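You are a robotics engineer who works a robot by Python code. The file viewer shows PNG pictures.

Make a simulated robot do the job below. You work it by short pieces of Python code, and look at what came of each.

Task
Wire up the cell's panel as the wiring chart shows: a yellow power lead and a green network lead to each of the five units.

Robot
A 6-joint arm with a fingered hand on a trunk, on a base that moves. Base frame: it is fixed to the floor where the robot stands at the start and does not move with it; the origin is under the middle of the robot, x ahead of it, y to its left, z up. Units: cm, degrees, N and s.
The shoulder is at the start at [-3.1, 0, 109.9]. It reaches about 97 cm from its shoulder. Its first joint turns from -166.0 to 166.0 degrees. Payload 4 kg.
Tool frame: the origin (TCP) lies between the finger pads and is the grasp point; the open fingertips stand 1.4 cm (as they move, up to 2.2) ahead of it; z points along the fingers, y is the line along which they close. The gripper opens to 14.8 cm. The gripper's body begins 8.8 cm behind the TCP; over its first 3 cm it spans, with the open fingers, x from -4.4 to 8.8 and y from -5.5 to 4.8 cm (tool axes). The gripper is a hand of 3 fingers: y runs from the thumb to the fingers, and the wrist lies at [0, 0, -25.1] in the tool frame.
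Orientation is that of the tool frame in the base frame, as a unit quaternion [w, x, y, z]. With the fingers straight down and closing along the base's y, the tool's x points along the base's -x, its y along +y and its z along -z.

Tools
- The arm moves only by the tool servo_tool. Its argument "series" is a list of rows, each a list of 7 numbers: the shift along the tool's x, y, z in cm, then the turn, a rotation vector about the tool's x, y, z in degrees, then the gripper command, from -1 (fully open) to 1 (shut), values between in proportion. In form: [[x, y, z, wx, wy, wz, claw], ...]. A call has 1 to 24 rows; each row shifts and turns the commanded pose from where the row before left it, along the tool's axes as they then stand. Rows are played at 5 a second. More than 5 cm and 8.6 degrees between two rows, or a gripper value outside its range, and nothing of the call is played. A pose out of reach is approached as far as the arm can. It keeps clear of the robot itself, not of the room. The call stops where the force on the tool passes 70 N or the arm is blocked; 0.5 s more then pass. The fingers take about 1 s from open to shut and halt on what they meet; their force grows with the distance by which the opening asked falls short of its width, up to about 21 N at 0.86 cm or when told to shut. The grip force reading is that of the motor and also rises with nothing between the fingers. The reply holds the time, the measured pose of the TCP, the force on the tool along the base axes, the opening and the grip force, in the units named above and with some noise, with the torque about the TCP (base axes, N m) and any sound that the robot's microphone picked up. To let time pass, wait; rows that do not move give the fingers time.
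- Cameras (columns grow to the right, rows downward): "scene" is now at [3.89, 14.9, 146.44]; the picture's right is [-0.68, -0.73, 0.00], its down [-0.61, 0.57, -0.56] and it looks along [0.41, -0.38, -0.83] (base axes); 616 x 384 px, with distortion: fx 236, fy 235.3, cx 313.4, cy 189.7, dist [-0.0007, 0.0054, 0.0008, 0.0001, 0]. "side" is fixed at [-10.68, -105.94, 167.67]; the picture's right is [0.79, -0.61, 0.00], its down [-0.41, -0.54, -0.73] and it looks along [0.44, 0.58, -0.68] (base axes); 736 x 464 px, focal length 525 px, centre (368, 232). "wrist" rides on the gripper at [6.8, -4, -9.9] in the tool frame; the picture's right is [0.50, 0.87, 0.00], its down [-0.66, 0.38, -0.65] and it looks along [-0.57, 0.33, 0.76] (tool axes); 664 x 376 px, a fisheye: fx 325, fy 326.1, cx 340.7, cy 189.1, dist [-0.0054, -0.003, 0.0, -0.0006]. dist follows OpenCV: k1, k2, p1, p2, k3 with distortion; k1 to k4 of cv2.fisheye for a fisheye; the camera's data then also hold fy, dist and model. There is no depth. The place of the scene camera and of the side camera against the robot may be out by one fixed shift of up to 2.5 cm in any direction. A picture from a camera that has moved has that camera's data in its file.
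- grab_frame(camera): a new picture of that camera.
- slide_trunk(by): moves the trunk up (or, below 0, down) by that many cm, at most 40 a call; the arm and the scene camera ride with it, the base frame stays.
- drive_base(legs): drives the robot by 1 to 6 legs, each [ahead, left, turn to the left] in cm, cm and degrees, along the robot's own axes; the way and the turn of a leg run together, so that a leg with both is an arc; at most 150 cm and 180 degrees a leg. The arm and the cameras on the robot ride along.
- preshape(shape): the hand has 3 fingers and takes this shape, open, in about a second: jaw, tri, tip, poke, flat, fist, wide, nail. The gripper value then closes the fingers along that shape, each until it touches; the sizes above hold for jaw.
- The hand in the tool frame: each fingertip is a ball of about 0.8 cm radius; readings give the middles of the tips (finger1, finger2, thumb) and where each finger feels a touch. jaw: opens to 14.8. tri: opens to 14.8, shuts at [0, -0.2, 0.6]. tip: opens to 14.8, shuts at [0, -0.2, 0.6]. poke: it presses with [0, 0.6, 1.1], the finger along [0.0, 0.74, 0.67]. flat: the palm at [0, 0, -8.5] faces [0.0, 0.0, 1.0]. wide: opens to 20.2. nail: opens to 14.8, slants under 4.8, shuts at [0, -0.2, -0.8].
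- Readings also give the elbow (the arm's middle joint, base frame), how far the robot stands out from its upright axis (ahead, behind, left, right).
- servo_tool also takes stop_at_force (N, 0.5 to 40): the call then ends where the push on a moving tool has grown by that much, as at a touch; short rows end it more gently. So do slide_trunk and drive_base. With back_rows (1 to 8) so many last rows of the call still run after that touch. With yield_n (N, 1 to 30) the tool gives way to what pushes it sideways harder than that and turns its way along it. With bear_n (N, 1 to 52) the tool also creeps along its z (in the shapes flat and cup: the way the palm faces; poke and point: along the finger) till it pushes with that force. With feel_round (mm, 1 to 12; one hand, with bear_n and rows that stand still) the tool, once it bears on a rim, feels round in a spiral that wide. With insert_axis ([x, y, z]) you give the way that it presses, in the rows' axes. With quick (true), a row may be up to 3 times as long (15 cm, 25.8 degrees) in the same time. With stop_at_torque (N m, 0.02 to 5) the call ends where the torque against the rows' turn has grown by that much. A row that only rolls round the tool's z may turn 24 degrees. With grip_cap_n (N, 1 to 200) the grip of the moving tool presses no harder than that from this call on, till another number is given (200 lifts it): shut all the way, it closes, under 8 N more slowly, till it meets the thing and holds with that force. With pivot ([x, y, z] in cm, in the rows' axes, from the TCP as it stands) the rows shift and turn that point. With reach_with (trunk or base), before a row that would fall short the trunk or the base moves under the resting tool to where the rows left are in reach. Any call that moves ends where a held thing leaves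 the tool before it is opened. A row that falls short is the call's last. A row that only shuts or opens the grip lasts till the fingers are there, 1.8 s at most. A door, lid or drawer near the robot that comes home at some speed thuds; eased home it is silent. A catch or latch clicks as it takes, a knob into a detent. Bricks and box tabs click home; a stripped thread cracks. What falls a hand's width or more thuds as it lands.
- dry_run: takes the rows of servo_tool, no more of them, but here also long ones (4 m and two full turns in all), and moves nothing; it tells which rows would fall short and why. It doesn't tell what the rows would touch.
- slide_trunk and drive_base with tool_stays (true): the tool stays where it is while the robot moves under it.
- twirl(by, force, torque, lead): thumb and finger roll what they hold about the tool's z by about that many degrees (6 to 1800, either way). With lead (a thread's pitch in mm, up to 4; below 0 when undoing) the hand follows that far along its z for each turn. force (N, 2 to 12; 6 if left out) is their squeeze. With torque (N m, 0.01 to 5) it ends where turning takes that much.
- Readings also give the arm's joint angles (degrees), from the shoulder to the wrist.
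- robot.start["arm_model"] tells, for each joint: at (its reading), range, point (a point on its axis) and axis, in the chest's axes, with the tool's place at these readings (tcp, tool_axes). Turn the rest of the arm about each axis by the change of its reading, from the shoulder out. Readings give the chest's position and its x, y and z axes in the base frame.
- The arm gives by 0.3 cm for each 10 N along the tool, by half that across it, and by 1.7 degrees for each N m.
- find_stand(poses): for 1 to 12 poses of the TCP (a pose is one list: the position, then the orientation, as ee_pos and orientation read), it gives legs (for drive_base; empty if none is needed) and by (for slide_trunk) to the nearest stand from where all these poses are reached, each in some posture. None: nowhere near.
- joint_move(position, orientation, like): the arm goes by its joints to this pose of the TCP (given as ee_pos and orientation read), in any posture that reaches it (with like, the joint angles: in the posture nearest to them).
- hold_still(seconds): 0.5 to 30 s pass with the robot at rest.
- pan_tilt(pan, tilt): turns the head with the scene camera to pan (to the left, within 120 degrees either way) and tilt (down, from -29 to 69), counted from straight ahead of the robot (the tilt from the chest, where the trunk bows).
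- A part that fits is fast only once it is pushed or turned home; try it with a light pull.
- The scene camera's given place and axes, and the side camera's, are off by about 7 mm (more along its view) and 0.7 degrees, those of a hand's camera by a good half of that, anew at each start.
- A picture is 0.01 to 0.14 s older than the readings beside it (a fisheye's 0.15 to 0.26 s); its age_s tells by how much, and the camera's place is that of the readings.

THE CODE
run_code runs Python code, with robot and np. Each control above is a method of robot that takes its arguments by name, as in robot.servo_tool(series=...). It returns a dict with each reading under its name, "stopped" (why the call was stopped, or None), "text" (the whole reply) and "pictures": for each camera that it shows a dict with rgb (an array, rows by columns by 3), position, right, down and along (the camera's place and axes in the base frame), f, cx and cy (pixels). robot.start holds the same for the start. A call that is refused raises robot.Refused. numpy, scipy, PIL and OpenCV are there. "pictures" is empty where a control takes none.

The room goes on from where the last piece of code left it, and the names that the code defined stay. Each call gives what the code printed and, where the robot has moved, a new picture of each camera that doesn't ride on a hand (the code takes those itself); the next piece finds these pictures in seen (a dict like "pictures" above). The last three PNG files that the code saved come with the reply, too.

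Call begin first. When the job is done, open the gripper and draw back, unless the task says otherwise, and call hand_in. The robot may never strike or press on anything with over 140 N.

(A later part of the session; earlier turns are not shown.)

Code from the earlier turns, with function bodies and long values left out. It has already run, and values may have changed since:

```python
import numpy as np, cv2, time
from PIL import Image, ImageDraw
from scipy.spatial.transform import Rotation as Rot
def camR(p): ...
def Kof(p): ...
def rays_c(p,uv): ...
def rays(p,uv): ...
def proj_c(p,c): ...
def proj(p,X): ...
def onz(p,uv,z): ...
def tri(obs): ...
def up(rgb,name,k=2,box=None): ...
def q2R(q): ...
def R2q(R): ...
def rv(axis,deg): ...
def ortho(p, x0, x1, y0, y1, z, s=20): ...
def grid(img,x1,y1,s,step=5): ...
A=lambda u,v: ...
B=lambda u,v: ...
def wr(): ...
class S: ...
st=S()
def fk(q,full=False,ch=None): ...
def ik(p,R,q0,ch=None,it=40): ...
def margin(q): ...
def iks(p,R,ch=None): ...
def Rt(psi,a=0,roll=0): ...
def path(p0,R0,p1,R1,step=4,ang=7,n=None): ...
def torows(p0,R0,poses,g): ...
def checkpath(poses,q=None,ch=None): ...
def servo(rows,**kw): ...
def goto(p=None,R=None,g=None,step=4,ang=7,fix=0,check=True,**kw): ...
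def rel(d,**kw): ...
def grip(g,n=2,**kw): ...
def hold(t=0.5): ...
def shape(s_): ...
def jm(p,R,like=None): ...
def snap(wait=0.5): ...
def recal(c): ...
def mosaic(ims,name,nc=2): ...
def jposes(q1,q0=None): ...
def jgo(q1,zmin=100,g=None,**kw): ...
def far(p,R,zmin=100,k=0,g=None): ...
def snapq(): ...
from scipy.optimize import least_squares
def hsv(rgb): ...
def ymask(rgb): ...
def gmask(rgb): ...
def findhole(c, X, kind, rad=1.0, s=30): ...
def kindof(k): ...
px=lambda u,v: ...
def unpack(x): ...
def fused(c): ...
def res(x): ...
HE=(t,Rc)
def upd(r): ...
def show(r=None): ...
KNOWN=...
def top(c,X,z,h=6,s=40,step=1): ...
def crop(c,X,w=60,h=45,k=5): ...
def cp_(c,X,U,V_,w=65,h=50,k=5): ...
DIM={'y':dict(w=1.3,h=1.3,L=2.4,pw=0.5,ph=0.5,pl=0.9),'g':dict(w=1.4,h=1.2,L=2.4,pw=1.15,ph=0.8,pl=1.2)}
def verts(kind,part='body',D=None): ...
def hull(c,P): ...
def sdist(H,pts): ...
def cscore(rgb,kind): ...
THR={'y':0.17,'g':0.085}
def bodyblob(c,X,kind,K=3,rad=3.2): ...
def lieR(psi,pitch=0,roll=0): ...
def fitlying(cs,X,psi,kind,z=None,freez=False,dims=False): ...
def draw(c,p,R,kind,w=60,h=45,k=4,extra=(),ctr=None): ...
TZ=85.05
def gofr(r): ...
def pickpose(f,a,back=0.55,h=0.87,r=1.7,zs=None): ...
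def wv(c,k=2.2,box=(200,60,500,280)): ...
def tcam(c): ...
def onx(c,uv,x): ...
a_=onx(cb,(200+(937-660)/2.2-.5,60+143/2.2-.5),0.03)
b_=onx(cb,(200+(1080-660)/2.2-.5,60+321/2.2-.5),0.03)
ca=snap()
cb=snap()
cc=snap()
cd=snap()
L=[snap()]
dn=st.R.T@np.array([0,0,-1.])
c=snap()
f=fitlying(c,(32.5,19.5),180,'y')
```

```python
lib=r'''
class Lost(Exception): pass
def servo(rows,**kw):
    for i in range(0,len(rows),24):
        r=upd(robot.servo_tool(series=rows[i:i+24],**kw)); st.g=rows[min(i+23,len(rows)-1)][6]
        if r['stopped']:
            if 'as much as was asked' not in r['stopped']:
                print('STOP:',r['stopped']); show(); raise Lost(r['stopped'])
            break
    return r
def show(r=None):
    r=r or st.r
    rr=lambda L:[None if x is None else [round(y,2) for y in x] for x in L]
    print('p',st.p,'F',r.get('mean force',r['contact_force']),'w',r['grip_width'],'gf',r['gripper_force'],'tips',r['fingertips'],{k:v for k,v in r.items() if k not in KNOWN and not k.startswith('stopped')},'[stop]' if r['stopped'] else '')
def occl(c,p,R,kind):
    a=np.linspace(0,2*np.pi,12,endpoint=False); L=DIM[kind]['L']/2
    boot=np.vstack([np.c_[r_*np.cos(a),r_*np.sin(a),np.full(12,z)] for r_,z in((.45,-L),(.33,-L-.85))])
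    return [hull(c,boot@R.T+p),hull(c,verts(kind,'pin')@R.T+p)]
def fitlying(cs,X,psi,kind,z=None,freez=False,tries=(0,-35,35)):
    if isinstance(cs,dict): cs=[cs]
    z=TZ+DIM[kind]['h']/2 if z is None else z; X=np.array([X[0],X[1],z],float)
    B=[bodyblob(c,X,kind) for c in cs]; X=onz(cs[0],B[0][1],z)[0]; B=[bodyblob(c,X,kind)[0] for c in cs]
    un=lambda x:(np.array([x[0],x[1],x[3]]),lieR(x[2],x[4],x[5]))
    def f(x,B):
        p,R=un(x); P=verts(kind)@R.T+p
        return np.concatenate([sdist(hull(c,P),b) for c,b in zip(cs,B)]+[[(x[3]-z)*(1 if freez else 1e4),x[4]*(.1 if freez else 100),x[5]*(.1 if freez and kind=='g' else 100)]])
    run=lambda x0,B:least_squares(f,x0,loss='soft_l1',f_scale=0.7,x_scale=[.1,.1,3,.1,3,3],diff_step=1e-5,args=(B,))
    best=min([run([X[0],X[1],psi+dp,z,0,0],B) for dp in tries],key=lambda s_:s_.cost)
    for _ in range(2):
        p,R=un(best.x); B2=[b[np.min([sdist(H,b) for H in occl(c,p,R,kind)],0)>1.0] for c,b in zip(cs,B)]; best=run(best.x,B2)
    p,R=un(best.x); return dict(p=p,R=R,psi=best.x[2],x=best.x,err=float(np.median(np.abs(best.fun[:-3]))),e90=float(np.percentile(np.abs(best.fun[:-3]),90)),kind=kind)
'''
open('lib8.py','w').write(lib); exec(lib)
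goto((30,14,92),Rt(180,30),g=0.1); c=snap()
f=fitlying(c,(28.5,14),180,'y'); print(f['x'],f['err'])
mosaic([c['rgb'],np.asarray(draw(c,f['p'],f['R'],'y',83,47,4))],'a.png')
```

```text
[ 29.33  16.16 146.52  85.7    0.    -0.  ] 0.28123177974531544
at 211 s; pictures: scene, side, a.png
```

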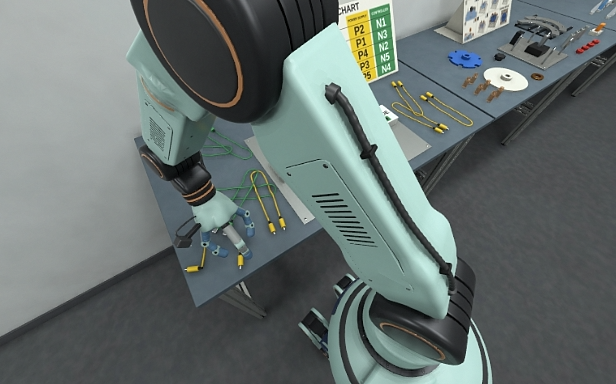

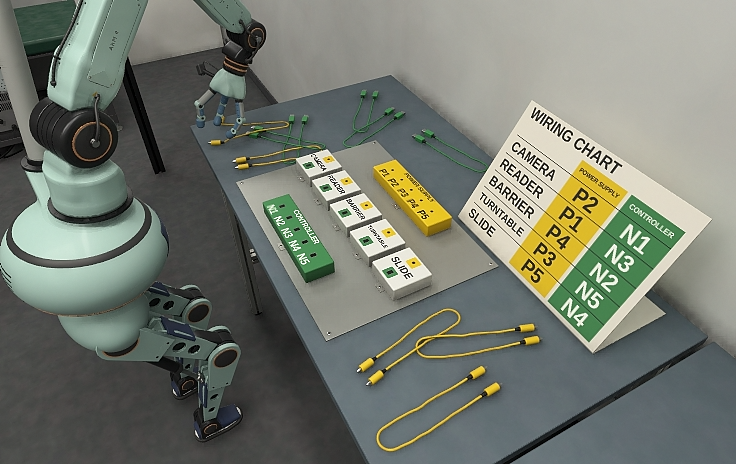

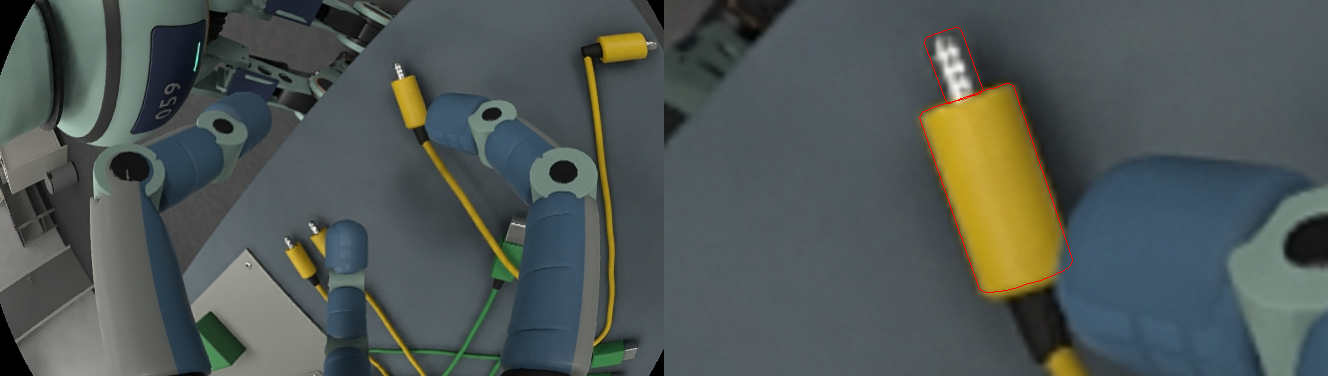

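```python
lib=r'''
def straddle(f,a,back=0.55,zs=None,g0=0.6,r0=2.3):
    p,R=pickpose(f,a,back,r=r0,zs=zs)
    goto(p+[0,0,3],R,g=g0); goto(p+[0,0,0.5],R,step=1.5)
    goto(p+[0,0,-0.5],R,step=0.08,stop_at_force=2); dz=st.p[2]-p[2]
    print('touch dz %.2f'%dz,st.r.get('touch'))
    return dz
'''
open('lib9.py','w').write(lib); exec(lib)
a=55
dz=straddle(f,a); L=[]
p2,R=pickpose(f,a,r=1.75); p2[2]+=dz
goto(p2,R,g=0.74,step=0.1); L.append(snap()); show()
for g in (0.79,0.84,0.89,0.94,1.0):
    grip(g); L.append(snap()); show()
mosaic([wv(x,2.5,(270,100,450,250)) for x in L],'a.png',3)
```

```text
touch dz -0.14 [None, [-2.2, 1.82, 1.06], None]
p [29.76 15.91 86.87] F [-0.27, -0.11, 0.65] w 1.9 gf 0.0 tips [[1.51, 0.89, 0.56], [-1.58, 0.85, 0.55], [0.0, -1.69, 0.63]] {'touch': [[1.79, 1.46, 1.1], [-1.77, 1.51, 1.13], None]} 
p [29.76 15.93 86.84] F [-0.36, 0.47, 2.67] w 1.53 gf 0.2 tips [[1.43, 0.8, 0.64], [-1.42, 0.82, 0.52], [0.0, -1.54, 0.63]] {'touch': [[1.55, 1.42, 1.08], [-1.49, 1.37, 1.13], None]} 
p [29.75 15.92 86.77] F [-0.01, -0.02, -0.09] w 1.3 gf 0.0 tips [[1.29, 0.69, 0.56], [-1.28, 0.64, 0.61], [0.03, -1.29, 0.49]] {'touch': [[0.58, 0.78, 0.7], [-0.59, 0.78, 0.68], None]} 
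p [29.75 15.92 86.77] F [0.38, 0.25, -0.25] w 1.12 gf 8.7 tips [[1.23, 0.32, 0.51], [-1.07, 0.25, 0.5], [0.02, -0.71, 0.37]] {'touch': [[0.63, 0.39, 0.5], [-0.6, 0.42, 0.64], [0.0, -0.24, 0.64]]} 
p [29.78 15.92 86.82] F [-0.01, -0.05, 0.24] w 1.12 gf 16.8 tips [[1.12, 0.04, 0.34], [-0.94, 0.06, 0.45], [0.0, -0.35, 0.12]] {'touch': [[0.66, 0.21, 0.88], [-0.59, 0.33, 0.91], None]} 
p [29.79 15.92 86.82] F [0.19, -0.23, 0.12] w 1.08 gf 21.3 tips [[1.12, 0.04, 0.34], [-0.94, 0.06, 0.45], [0.01, -0.31, -0.04]] {'touch': [[0.58, 0.22, 0.89], [-0.62, 0.31, 0.91], None]}
at 224 s; pictures: scene, side, a.png
```

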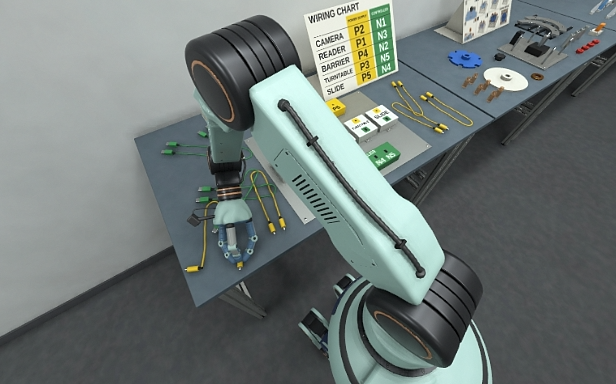

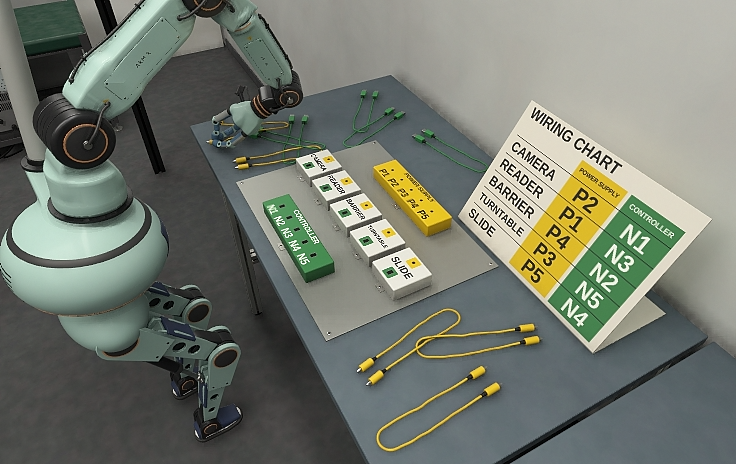

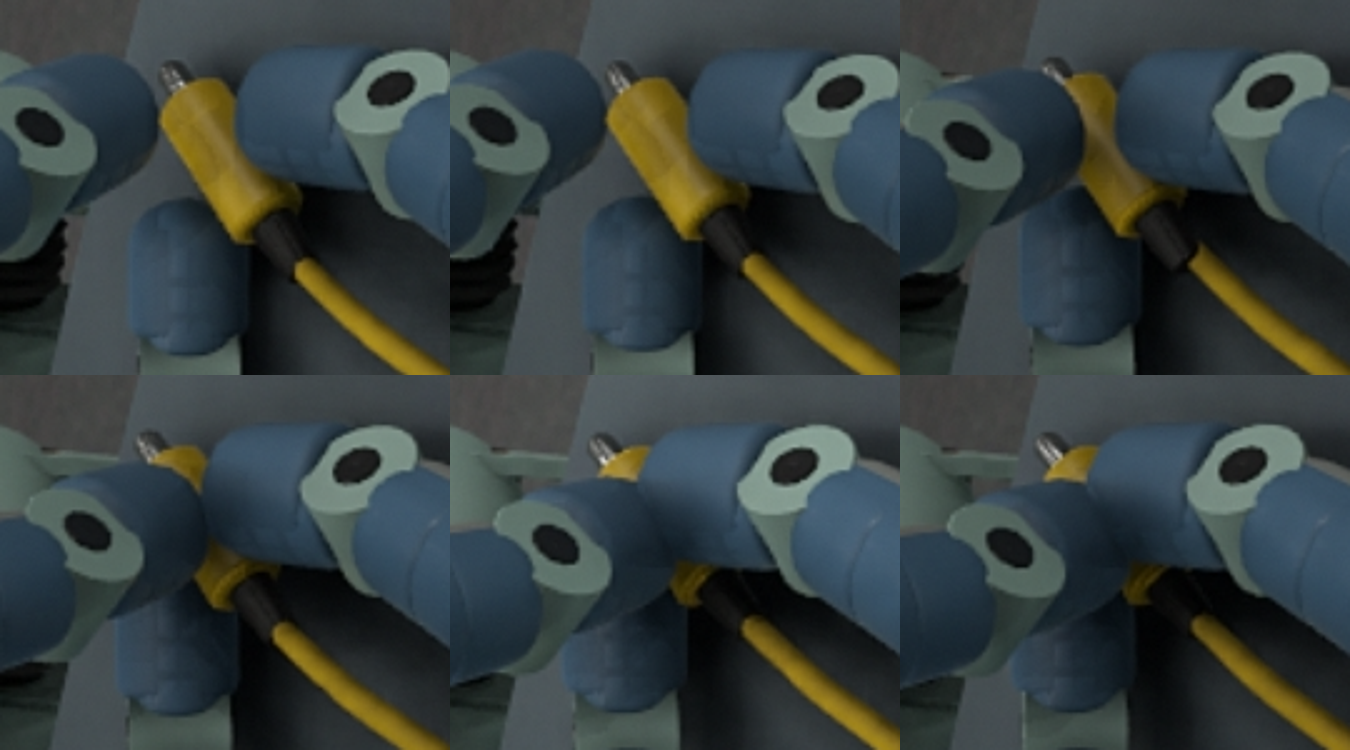

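```python
grip(0.6,3); rel((0,0,3),g=0.3); c=snap(); f=fitlying(c,f['p'],f['psi'],'y',tries=(0,)); print(f['x'],f['err'])
dz=straddle(f,a); L=[]
p2,R=pickpose(f,a,r=1.4); p2[2]+=dz-0.05
goto(p2,R,g=0.80,step=0.1); L.append(snap()); show()
grip(0.875); L.append(snap()); show()
rel((0,0,1),step=0.25); L.append(snap()); show()
rel((0,0,1.5),step=0.5); L.append(snap(3)); show()
mosaic([wv(x,2.5,(270,100,450,250)) for x in L],'a.png',2)
```

```text
[ 29.22  16.37 148.3   85.7    0.     0.  ] 0.23646037174084
touch dz -0.10 [None, [-2.29, 1.8, 1.1], None]
p [29.83 16.13 86.78] F [-0.1, 0.21, 3.29] w 1.46 gf 0.0 tips [[1.39, 0.69, 0.63], [-1.29, 0.7, 0.6], [-0.02, -1.49, 0.62]] {'touch': [[1.29, 1.19, 1.0], [-1.48, 1.22, 1.02], None]} 
p [29.81 16.12 86.73] F [0.34, 0.14, 2.75] w 0.78 gf 0.0 tips [[1.22, 0.59, 0.71], [-1.21, 0.57, 0.64], [-0.03, -1.25, 0.64]] {'touch': [[0.8, 0.85, 0.73], [-0.85, 0.77, 0.74], None]} 
p [29.79 16.1  87.62] F [0.41, 0.16, 0.05] w 0.85 gf 0.1 tips [[1.15, 0.6, 0.63], [-1.19, 0.64, 0.59], [-0.03, -1.25, 0.64]] {'touch': [[0.64, 0.64, 0.69], [-0.56, 0.68, 0.71], None]} 
p [29.78 16.14 89.09] F [-0.03, -0.14, -0.09] w 0.89 gf 0.0 tips [[1.15, 0.6, 0.63], [-1.19, 0.59, 0.58], [-0.03, -1.25, 0.64]] {'touch': [[0.62, 0.73, 0.65], [-0.55, 0.74, 0.57], None]}
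at 241 s; pictures: scene, side, a.png
```

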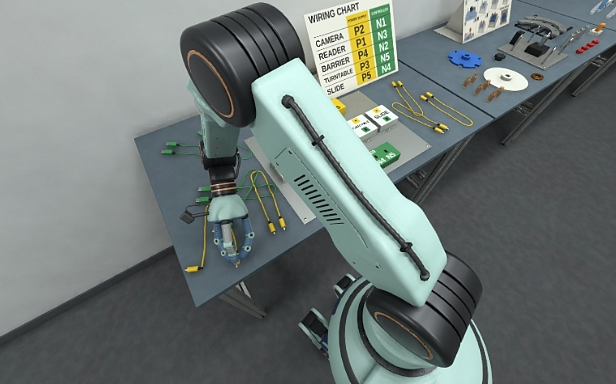

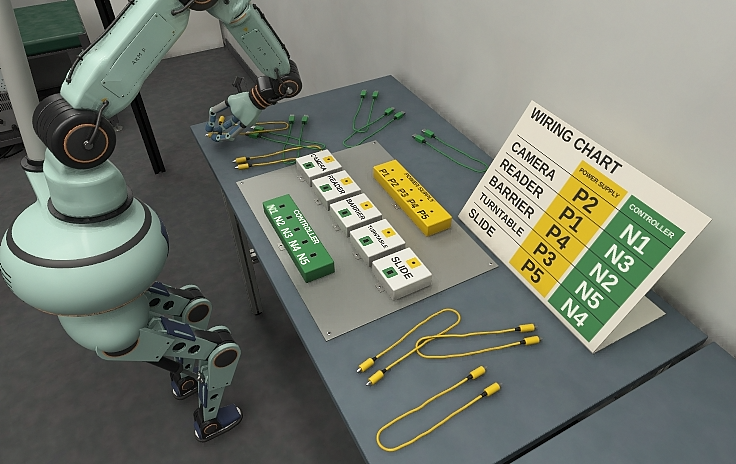

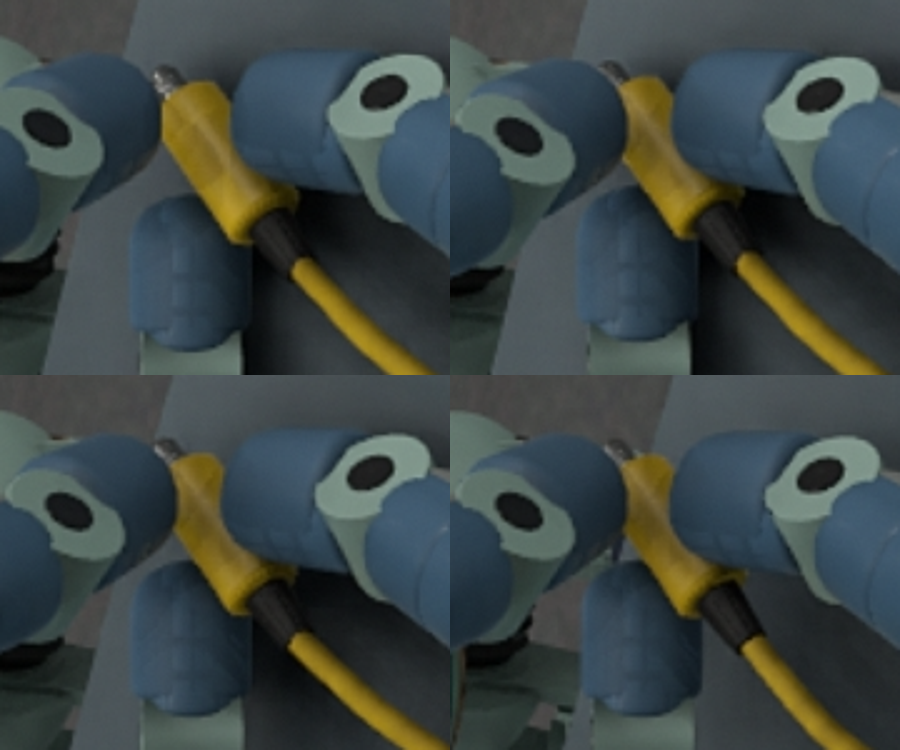

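```python
L=[]
for cap in (3,5,7,9):
    grip(1.0,3,grip_cap_n=cap); L.append(snap(1)); show()
mosaic([wv(x,2.5,(270,100,450,250)) for x in L],'a.png',2)
```

```text
p [29.78 16.14 89.09] F [-0.14, 0.08, 0.05] w 0.63 gf 3.0 tips [[1.27, 0.61, 0.59], [-1.22, 0.62, 0.55], [-0.01, -0.73, 0.47]] {'touch': [[0.59, 0.75, 0.59], [-0.62, 0.64, 0.72], [-0.05, 0.0, 0.77]]} 
p [29.78 16.14 89.09] F [0.09, -0.1, 0.23] w 0.56 gf 4.8 tips [[1.18, 0.49, 0.59], [-1.09, 0.44, 0.65], [0.08, -0.43, 0.42]] {'touch': [[0.6, 0.66, 0.6], [-0.56, 0.65, 0.62], [-0.04, 0.13, 0.79]]} 
STOP: stopped in row 3: the held thing left the tool; the commanded pose is now the measured one
p [29.78 16.14 89.09] F [0.13, 0.25, 0.0] w 0.0 gf 0.0 tips [[0.98, 0.49, 0.69], [-0.89, 0.46, 0.67], [-0.03, -0.55, 0.61]] {} [stop]
Traceback (most recent call last):
  File "code24", line 4, in <module>
    grip(1.0,3,grip_cap_n=cap); L.append(snap(1)); show()
    ~~~~^^^^^^^^^^^^^^^^^^^^^^
Lost: stopped in row 3: the held thing left the tool; the commanded pose is now the measured one
at 246 s; pictures: scene, side
```

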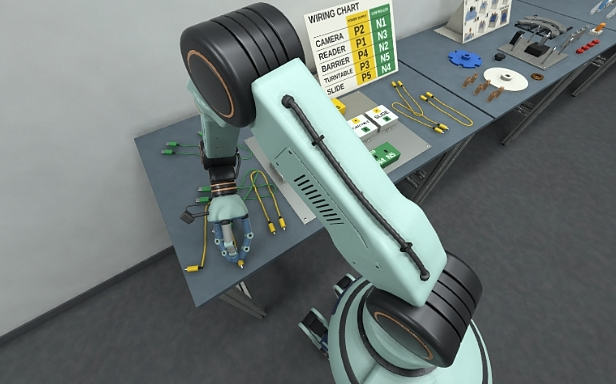

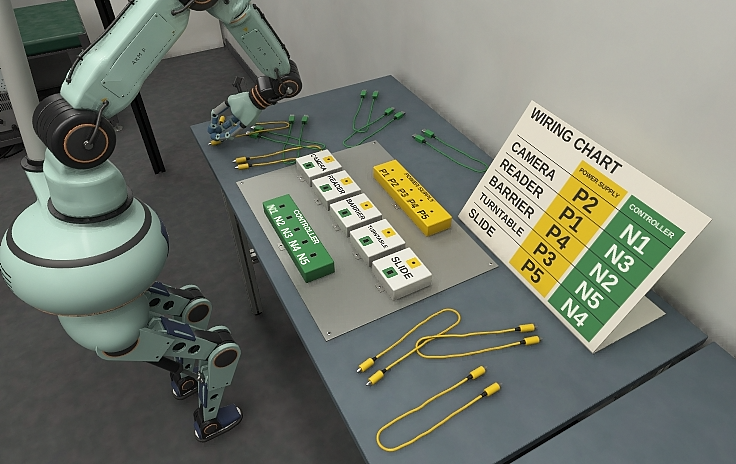

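```python
grip(0.3,3); L.append(snap()); 
mosaic([wv(x,2.5,(270,100,450,250)) for x in L],'a.png',3)
```

```text
at 248 s; pictures: scene, side, a.png
```

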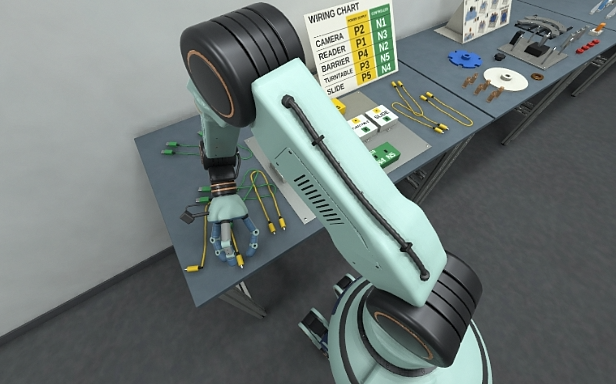

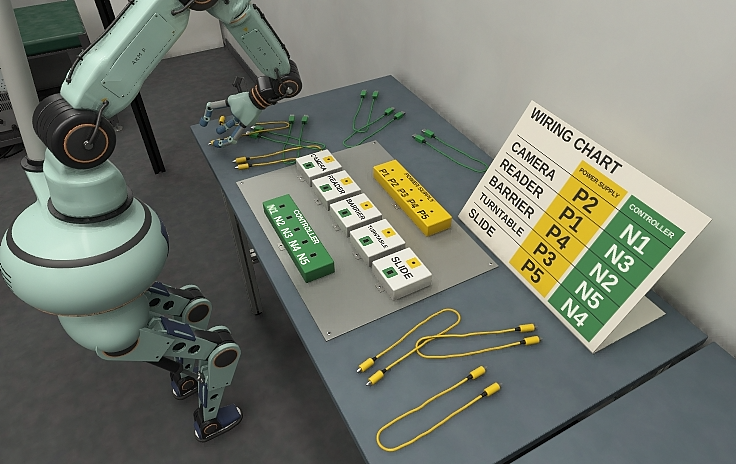

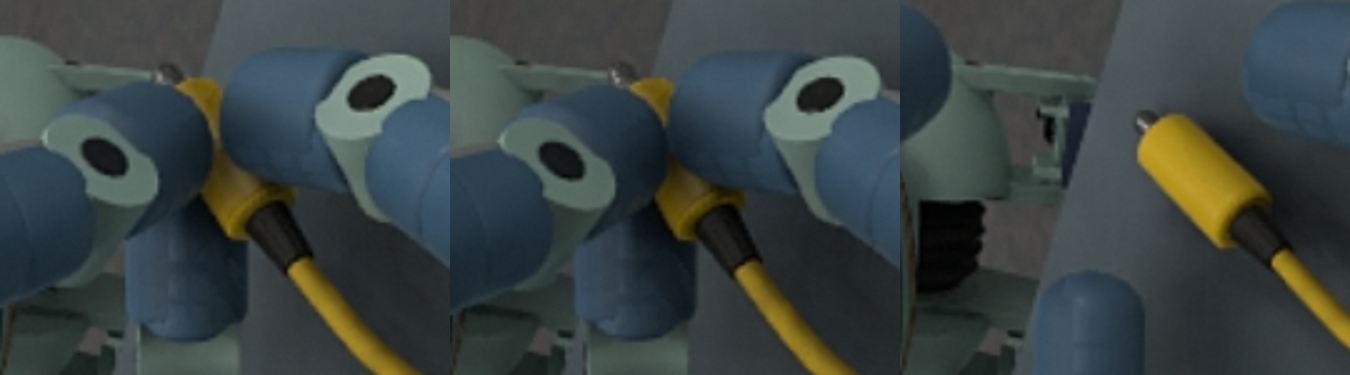

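```python
lib=r'''
def pinch(f,a=55,back=0.55,zs=None,g1=0.80,g2=0.885,cap=3,r1=1.4):
    dz=straddle(f,a,back,zs)
    p2,R=pickpose(f,a,back,r=r1,zs=zs); p2[2]+=dz-0.03
    goto(p2,R,g=g1,step=0.1,grip_cap_n=cap); hold()
    grip(g2); hold(); show()
    rel((0,0,1),step=0.25); rel((0,0,1.5),step=0.5); c=snap(); show(); return c
def hv(c,k=3): return wv(c,k,(275,100,445,250))
'''
open('lib10.py','w').write(lib); exec(lib)
goto(st.p+[0,0,2],Rt(148,35),g=0.1); c=snap(); f=fitlying(c,(29,16),150,'y'); print(f['x'],f['err'])
L=[draw(c,f['p'],f['R'],'y',85,75,3)]
L.append(hv(pinch(f)))
goto((34,12,96),Rt(155,30),step=1.5,ang=4); L.append(hv(snap())); show()
goto((43,-2,97),Rt(171,-35),step=1.5,ang=4); c=snap(); L.append(hv(c)); show()
mosaic(L,'a.png',2); up(c['rgb'],'b.png',1.5)
```

```text
[ 29.44  16.05 157.46  85.7    0.    -0.  ] 0.29455462663925225
touch dz -0.08 [None, [-2.35, 1.89, 1.1], None]
p [30.   15.82 86.64] F [-0.3, 0.1, 0.34] w 1.52 gf 2.8 tips [[1.27, 0.56, 0.48], [-1.31, 0.65, 0.59], [0.05, -1.21, 0.49]] {'touch': [[0.72, 0.55, 0.53], [-0.66, 0.68, 0.72], None]} 
p [30.06 15.74 89.13] F [-0.06, 0.17, 0.11] w 1.52 gf 2.4 tips [[1.27, 0.56, 0.48], [-1.31, 0.65, 0.59], [0.05, -1.21, 0.49]] {'touch': [[0.69, 0.62, 0.46], [-0.59, 0.65, 0.5], None]} 
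p [33.93 12.07 96.06] F [-0.09, -0.18, -0.33] w 1.49 gf 3.6 tips [[1.27, 0.56, 0.48], [-1.31, 0.65, 0.59], [0.05, -1.21, 0.49]] {'touch': [[0.7, 0.59, 0.46], [-0.65, 0.53, 0.58], None]} 
Traceback (most recent call last):
  File "code26", line 16, in <module>
    goto((43,-2,97),Rt(171,-35),step=1.5,ang=4); c=snap(); L.append(hv(c)); show()
    ~~~~^^^^^^^^^^^^^^^^^^^^^^^^^^^^^^^^^^^^^^^
Exception: path infeasible m=8.5 jump=51.1 q=[  -0.64    3.23    0.    138.52 -132.8     7.62  140.91]
at 267 s; pictures: scene, side
```

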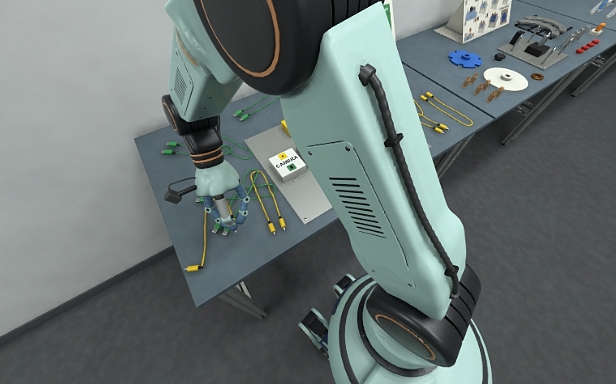

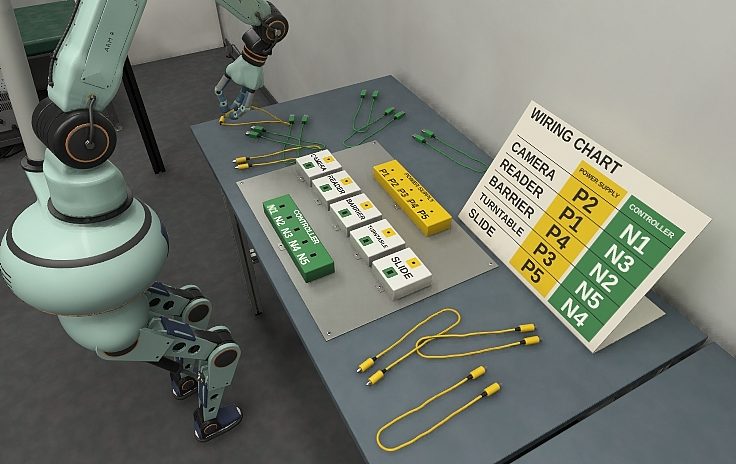

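```python
for psi in (80,100,120,140,171,200,220,240):
    ps=path(st.p,st.R,np.array([47.3,-12.8,97]),Rt(psi,-35),1.5,4); ps+=path(*ps[-1],np.array([47.3,-12.8,91]),Rt(psi,-35),1.5,4)
    print(psi,checkpath(ps))
L.append(hv(snap())); mosaic(L,'a.png',2)
```

```text
80 (np.float64(39.221936659355976), np.float64(4.53445684194476), array([ -1.59,  32.65,   0.  ,  98.34, -42.6 ,  56.65, 130.89]))
100 (np.float64(36.03513319662524), np.float64(5.604306242043421), array([ -1.76,  27.41,   0.  , 109.37, -55.47,  43.92, 126.22]))
120 (np.float64(28.008558346596033), np.float64(7.8551587353855865), array([  0.35,  22.87,   0.  , 118.99, -73.27,  31.06, 125.13]))
140 (np.float64(20.91022465301471), np.float64(13.896690410911148), array([   5.14,   19.6 ,    0.  ,  126.09, -102.36,   18.93,  133.22]))
171 (np.float64(13.084057958898768), np.float64(48.422032551098766), array([  16.43,   18.3 ,    0.  ,  129.57,  150.92,   12.82, -156.05]))
200 (np.float64(23.482698663778507), np.float64(12.791713732047086), array([  26.  ,   21.63,    0.  ,  123.52,   89.94,   27.7 , -128.07]))
220 (np.float64(29.140239738463436), np.float64(8.884757001461026), array([  29.63,   25.78,    0.  ,  115.23,   68.89,   39.8 , -127.31]))
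240 (np.float64(33.45321539748248), np.float64(7.198695345180653), array([  30.7 ,   30.75,    0.  ,  104.9 ,   53.82,   51.98, -130.62]))
at 270 s; pictures: scene, side, a.png
```

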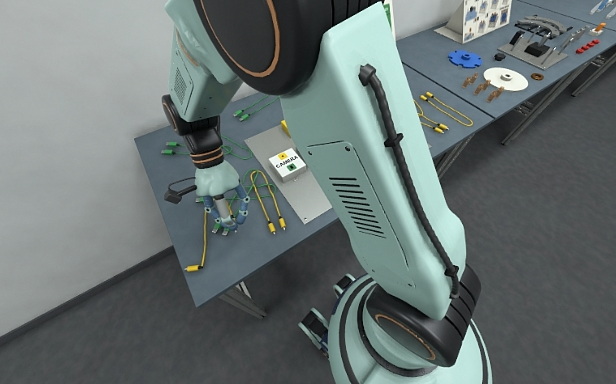

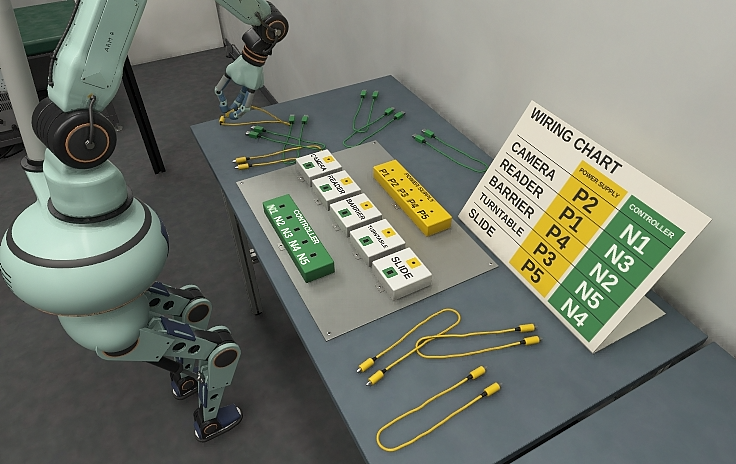

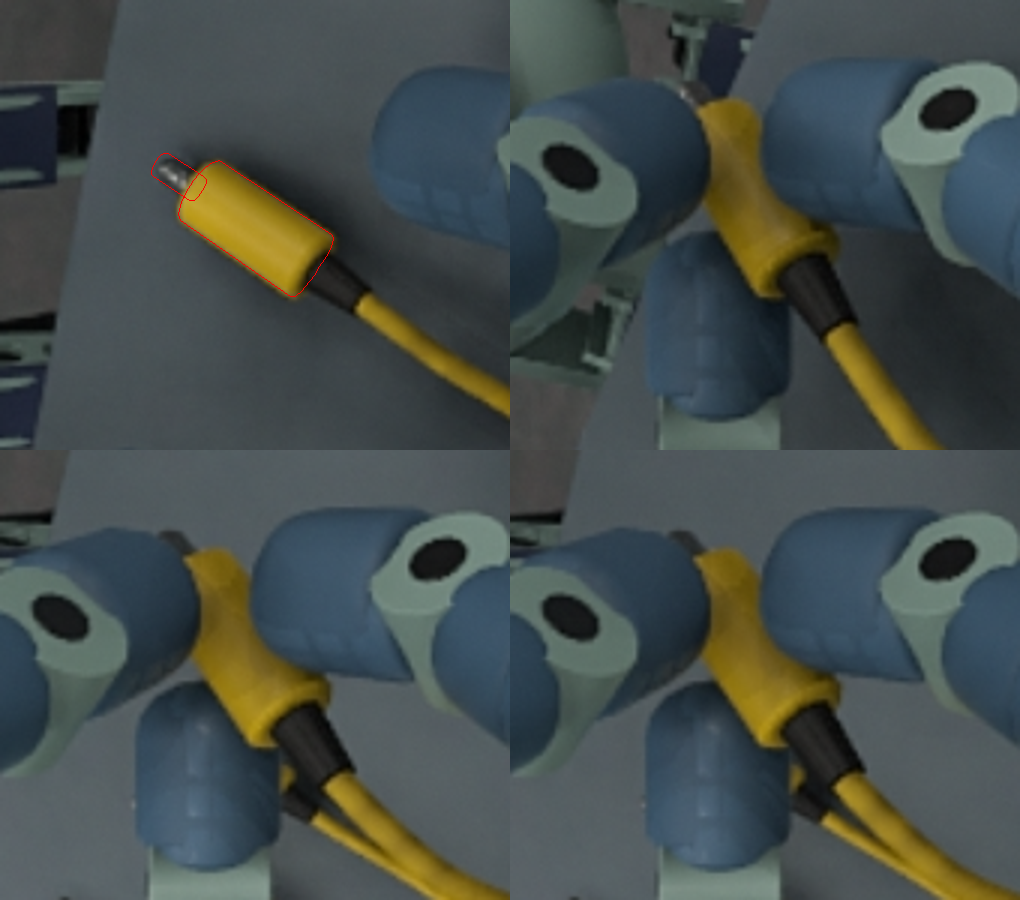

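```python
lib=r'''
def fingerhulls(c,which=(0,2),rad=0.98):
    ct=tcam(c); out=[]
    sph=np.array([[np.cos(a)*np.cos(b),np.sin(a)*np.cos(b),np.sin(b)] for a in np.linspace(0,6.28,14,endpoint=False) for b in np.linspace(-1.4,1.4,7)])
    for i in which:
        tp=c['tips'][i]; e=np.array([[.866,.5,0],[-.866,.5,0],[0,-1,0]][i]); j=tp+1.15*e+[0,0,-2.0]; k=j+2.2*e+[0,0,-2.7]
        out.append(hull(ct,np.vstack([tp+(rad-.08)*sph,(tp*.6+j*.4)+(rad+.04)*sph,j+1.1*sph]))); out.append(hull(ct,np.vstack([j+1.1*sph,k+1.1*sph])))
    return out
def contours(c,kind,box=(270,95,460,260),K=3,thr=None):
    im=np.asarray(up(c['rgb'],None,K,box)); m=(cscore(im,kind)>(thr or THR[kind])).astype(np.uint8)
    m=cv2.morphologyEx(m,cv2.MORPH_OPEN,np.ones((3,3),np.uint8))
    cs=[x[::2,0,:] for x in cv2.findContours(m,cv2.RETR_EXTERNAL,cv2.CHAIN_APPROX_NONE)[0] if len(x)>30]
    if not cs: return np.zeros((0,2))
    return (np.vstack(cs)+.5)/K-.5+np.array(box[:2])
BOOT=0.8
def inhand(c,kind,th=35,back=0.55,init=None,verbose=True):
    ct=tcam(c); C=contours(c,kind); C=C[np.min([sdist(H,C) for H in fingerhulls(c)],0)>1.0]
    m=(c['tips'][0]+c['tips'][1])/2; R0=rv([1,0,0],th); p0=m+R0@[0,0.1,back]; L=DIM[kind]['L']/2
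    a=np.linspace(0,2*np.pi,12,endpoint=False); stub=np.vstack([np.c_[.21*np.cos(a),.21*np.sin(a),np.full(12,z)] for z in(-L-BOOT,-L-BOOT-1.0)])
    un=lambda x:(p0+x[:3],R0@Rot.from_rotvec(np.radians(x[3:6])).as_matrix())
    def f(x,Cb,Cs):
        p,R=un(x); l=R.T@(m-p); fl=R.T@(c['tips'][0]-c['tips'][1])
        pri=[l[0]/0.012,(l[1]+0.05)/0.08,(l[2]+back)/0.3,x[3]/8,x[4]/(3 if kind=='y' else 1.5),x[5]/(0.01 if kind=='y' else 1.5)]
        return np.r_[sdist(hull(ct,verts(kind)@R.T+p),Cb)*.6,sdist(hull(ct,stub@R.T+p),Cs)*.6,pri]
    x=np.zeros(6) if init is None else init.copy()
    for gate in (9,6,4,2.5,2):
        p,R=un(x); db=sdist(hull(ct,verts(kind)@R.T+p),C); oc=np.min([sdist(H,C) for H in occl(ct,p,R,kind)[:1]],0)
        Cb=C[(np.abs(db)<gate)&(oc>1.2)]
        e=proj(ct,p-R[:,2]*(L+BOOT))[0]; Cs=C[(np.linalg.norm(C-e,axis=1)<8+gate)&(db>gate+2)]
        s_=least_squares(f,x,loss='soft_l1',f_scale=0.5,x_scale=[.1,.1,.1,3,3,3],args=(Cb,Cs),diff_step=None); x=s_.x
    p,R=un(x); tip=p+R[:,2]*(L+DIM[kind]['pl']); err=float(np.median(np.abs(s_.fun[:-6]))/.6)
    if verbose: print('inhand tip',tip,'ang',np.round([th+x[3],x[4],x[5]],1),'fing',R.T@(m-p),'n',len(Cb),len(Cs),'err %.2f'%err)
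    return dict(p=p,R=R,tip=tip,x=x,err=err,C=np.vstack([Cb,Cs]),kind=kind,th=th)
def hdraw(c,h,k=4,extra=(),w=75,hh=65):
    ct=tcam(c); ex=[c['tR'].T@(np.array(X)-c['tp']) for X in extra]+[h['p']-h['R'][:,2]*(DIM[h['kind']]['L']/2+BOOT)]
    ctr=np.array([0,0.2,0.9]); im=draw(ct,h['p'],h['R'],h['kind'],w,hh,k,ex,ctr); d=ImageDraw.Draw(im); u,v=np.round(proj(ct,ctr)[0])
    for a,b in h['C']: d.point(((a+.5-u+w)*k,(b+.5-v+hh)*k),fill=(255,255,255))
    return im
'''
open('lib11.py','w').write(lib); exec(lib)
goto((45,-6,97),Rt(130,-35),step=1.5,ang=4); c=snap(); show()
h=inhand(c,'y'); hdraw(c,h,6).save('a.png')
```

```text
p [45.17 -5.94 97.  ] F [-0.11, -0.15, -0.81] w 1.47 gf 2.7 tips [[1.23, 0.49, 0.52], [-1.31, 0.65, 0.59], [0.05, -1.21, 0.49]] {'touch': [[0.71, 0.62, 0.57], [-0.62, 0.61, 0.68], None]} 
inhand tip [ 0.04 -1.27  2.26] ang [50.6  1.8 -0. ] fing [-0.   -0.15 -0.36] n 77 31 err 0.38
at 277 s; pictures: scene, side, a.png
```

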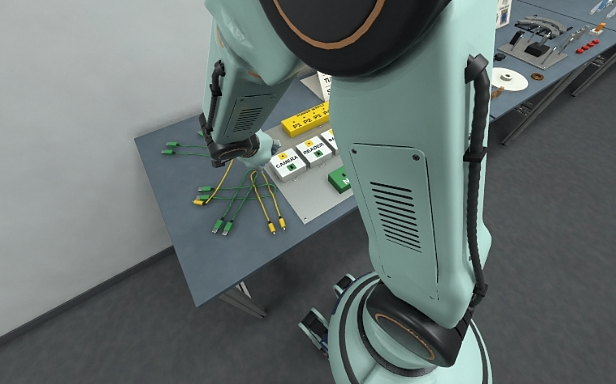

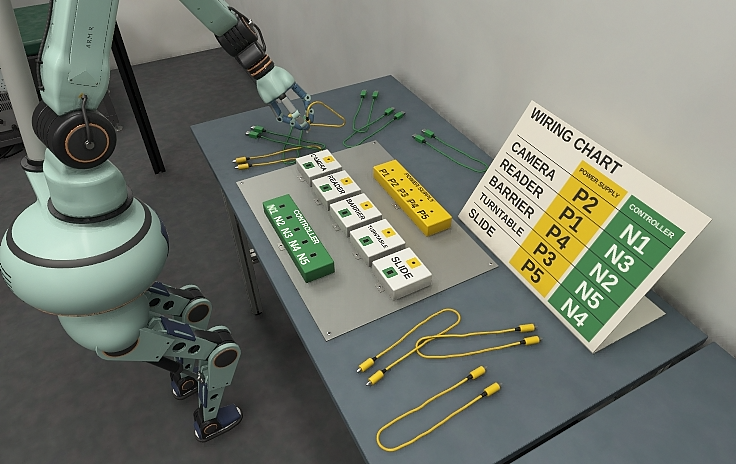

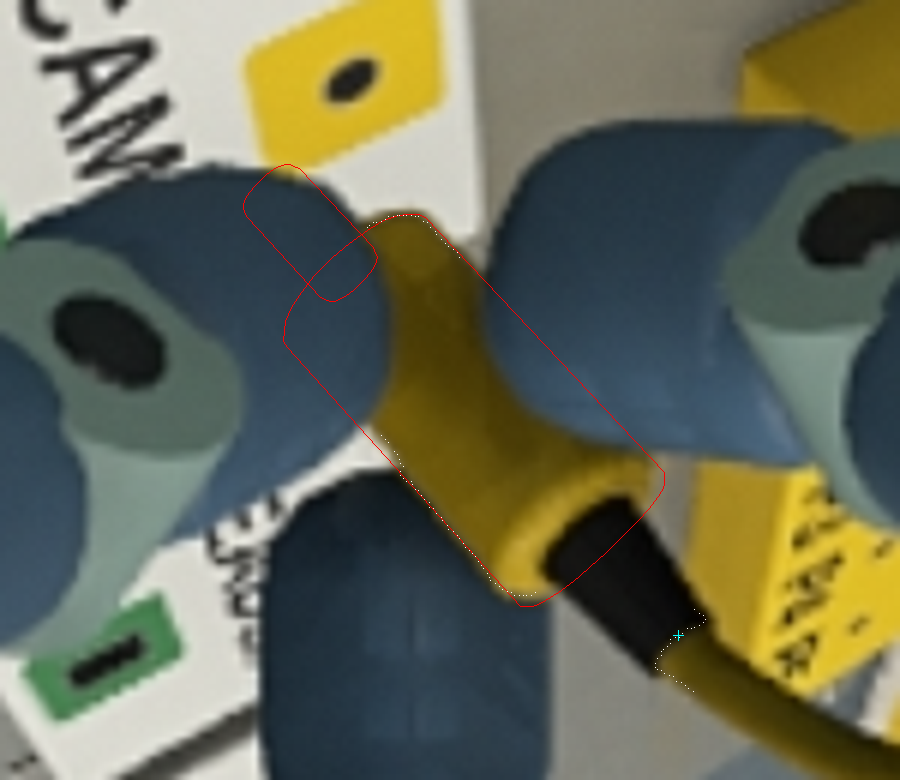

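```python
L=[]
c=snap(4); h=inhand(c,'y',45); L.append(hdraw(c,h))
goto((47.3,-10.5,94),Rt(130,-40),step=1,ang=3); c=snap(); h=inhand(c,'y',45); L.append(hdraw(c,h)); show()
grip(0.93); c=snap(1); h=inhand(c,'y',45); L.append(hdraw(c,h)); show()
c=snap(3); h=inhand(c,'y',45); L.append(hdraw(c,h)); show()
mosaic(L,'a.png')
```

```text
inhand tip [ 0.03 -1.26  2.28] ang [50.3  1.6 -0. ] fing [-0.   -0.15 -0.36] n 78 30 err 0.36
inhand tip [-0.4  -0.69  3.01] ang [30.3 -7.6 -0. ] fing [-0.   -0.15 -0.63] n 74 28 err 0.55
p [ 47.3 -10.5  94. ] F [-0.08, -0.03, -0.08] w 1.47 gf 3.8 tips [[1.23, 0.49, 0.52], [-1.31, 0.65, 0.59], [0.05, -1.21, 0.49]] {'touch': [[0.74, 0.66, 0.61], [-0.58, 0.7, 0.63], None]} 
inhand tip [-0.45 -0.65  3.08] ang [28.9 -8.4 -0. ] fing [ 0.   -0.15 -0.68] n 70 24 err 0.48
p [ 47.3 -10.5  94. ] F [-0.14, 0.06, -0.34] w 1.47 gf 2.7 tips [[1.23, 0.49, 0.52], [-1.31, 0.65, 0.59], [0.05, -1.21, 0.49]] {'touch': [[0.68, 0.68, 0.56], [-0.59, 0.74, 0.61], None]} 
inhand tip [-0.44 -0.65  3.08] ang [28.8 -8.4 -0. ] fing [ 0.   -0.15 -0.68] n 70 23 err 0.46
p [ 47.3 -10.5  94. ] F [0.11, 0.03, -0.05] w 1.47 gf 2.5 tips [[1.23, 0.49, 0.52], [-1.31, 0.65, 0.59], [0.05, -1.21, 0.49]] {'touch': [[0.74, 0.52, 0.57], [-0.57, 0.74, 0.61], None]}
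at 296 s; pictures: scene, side, a.png
```

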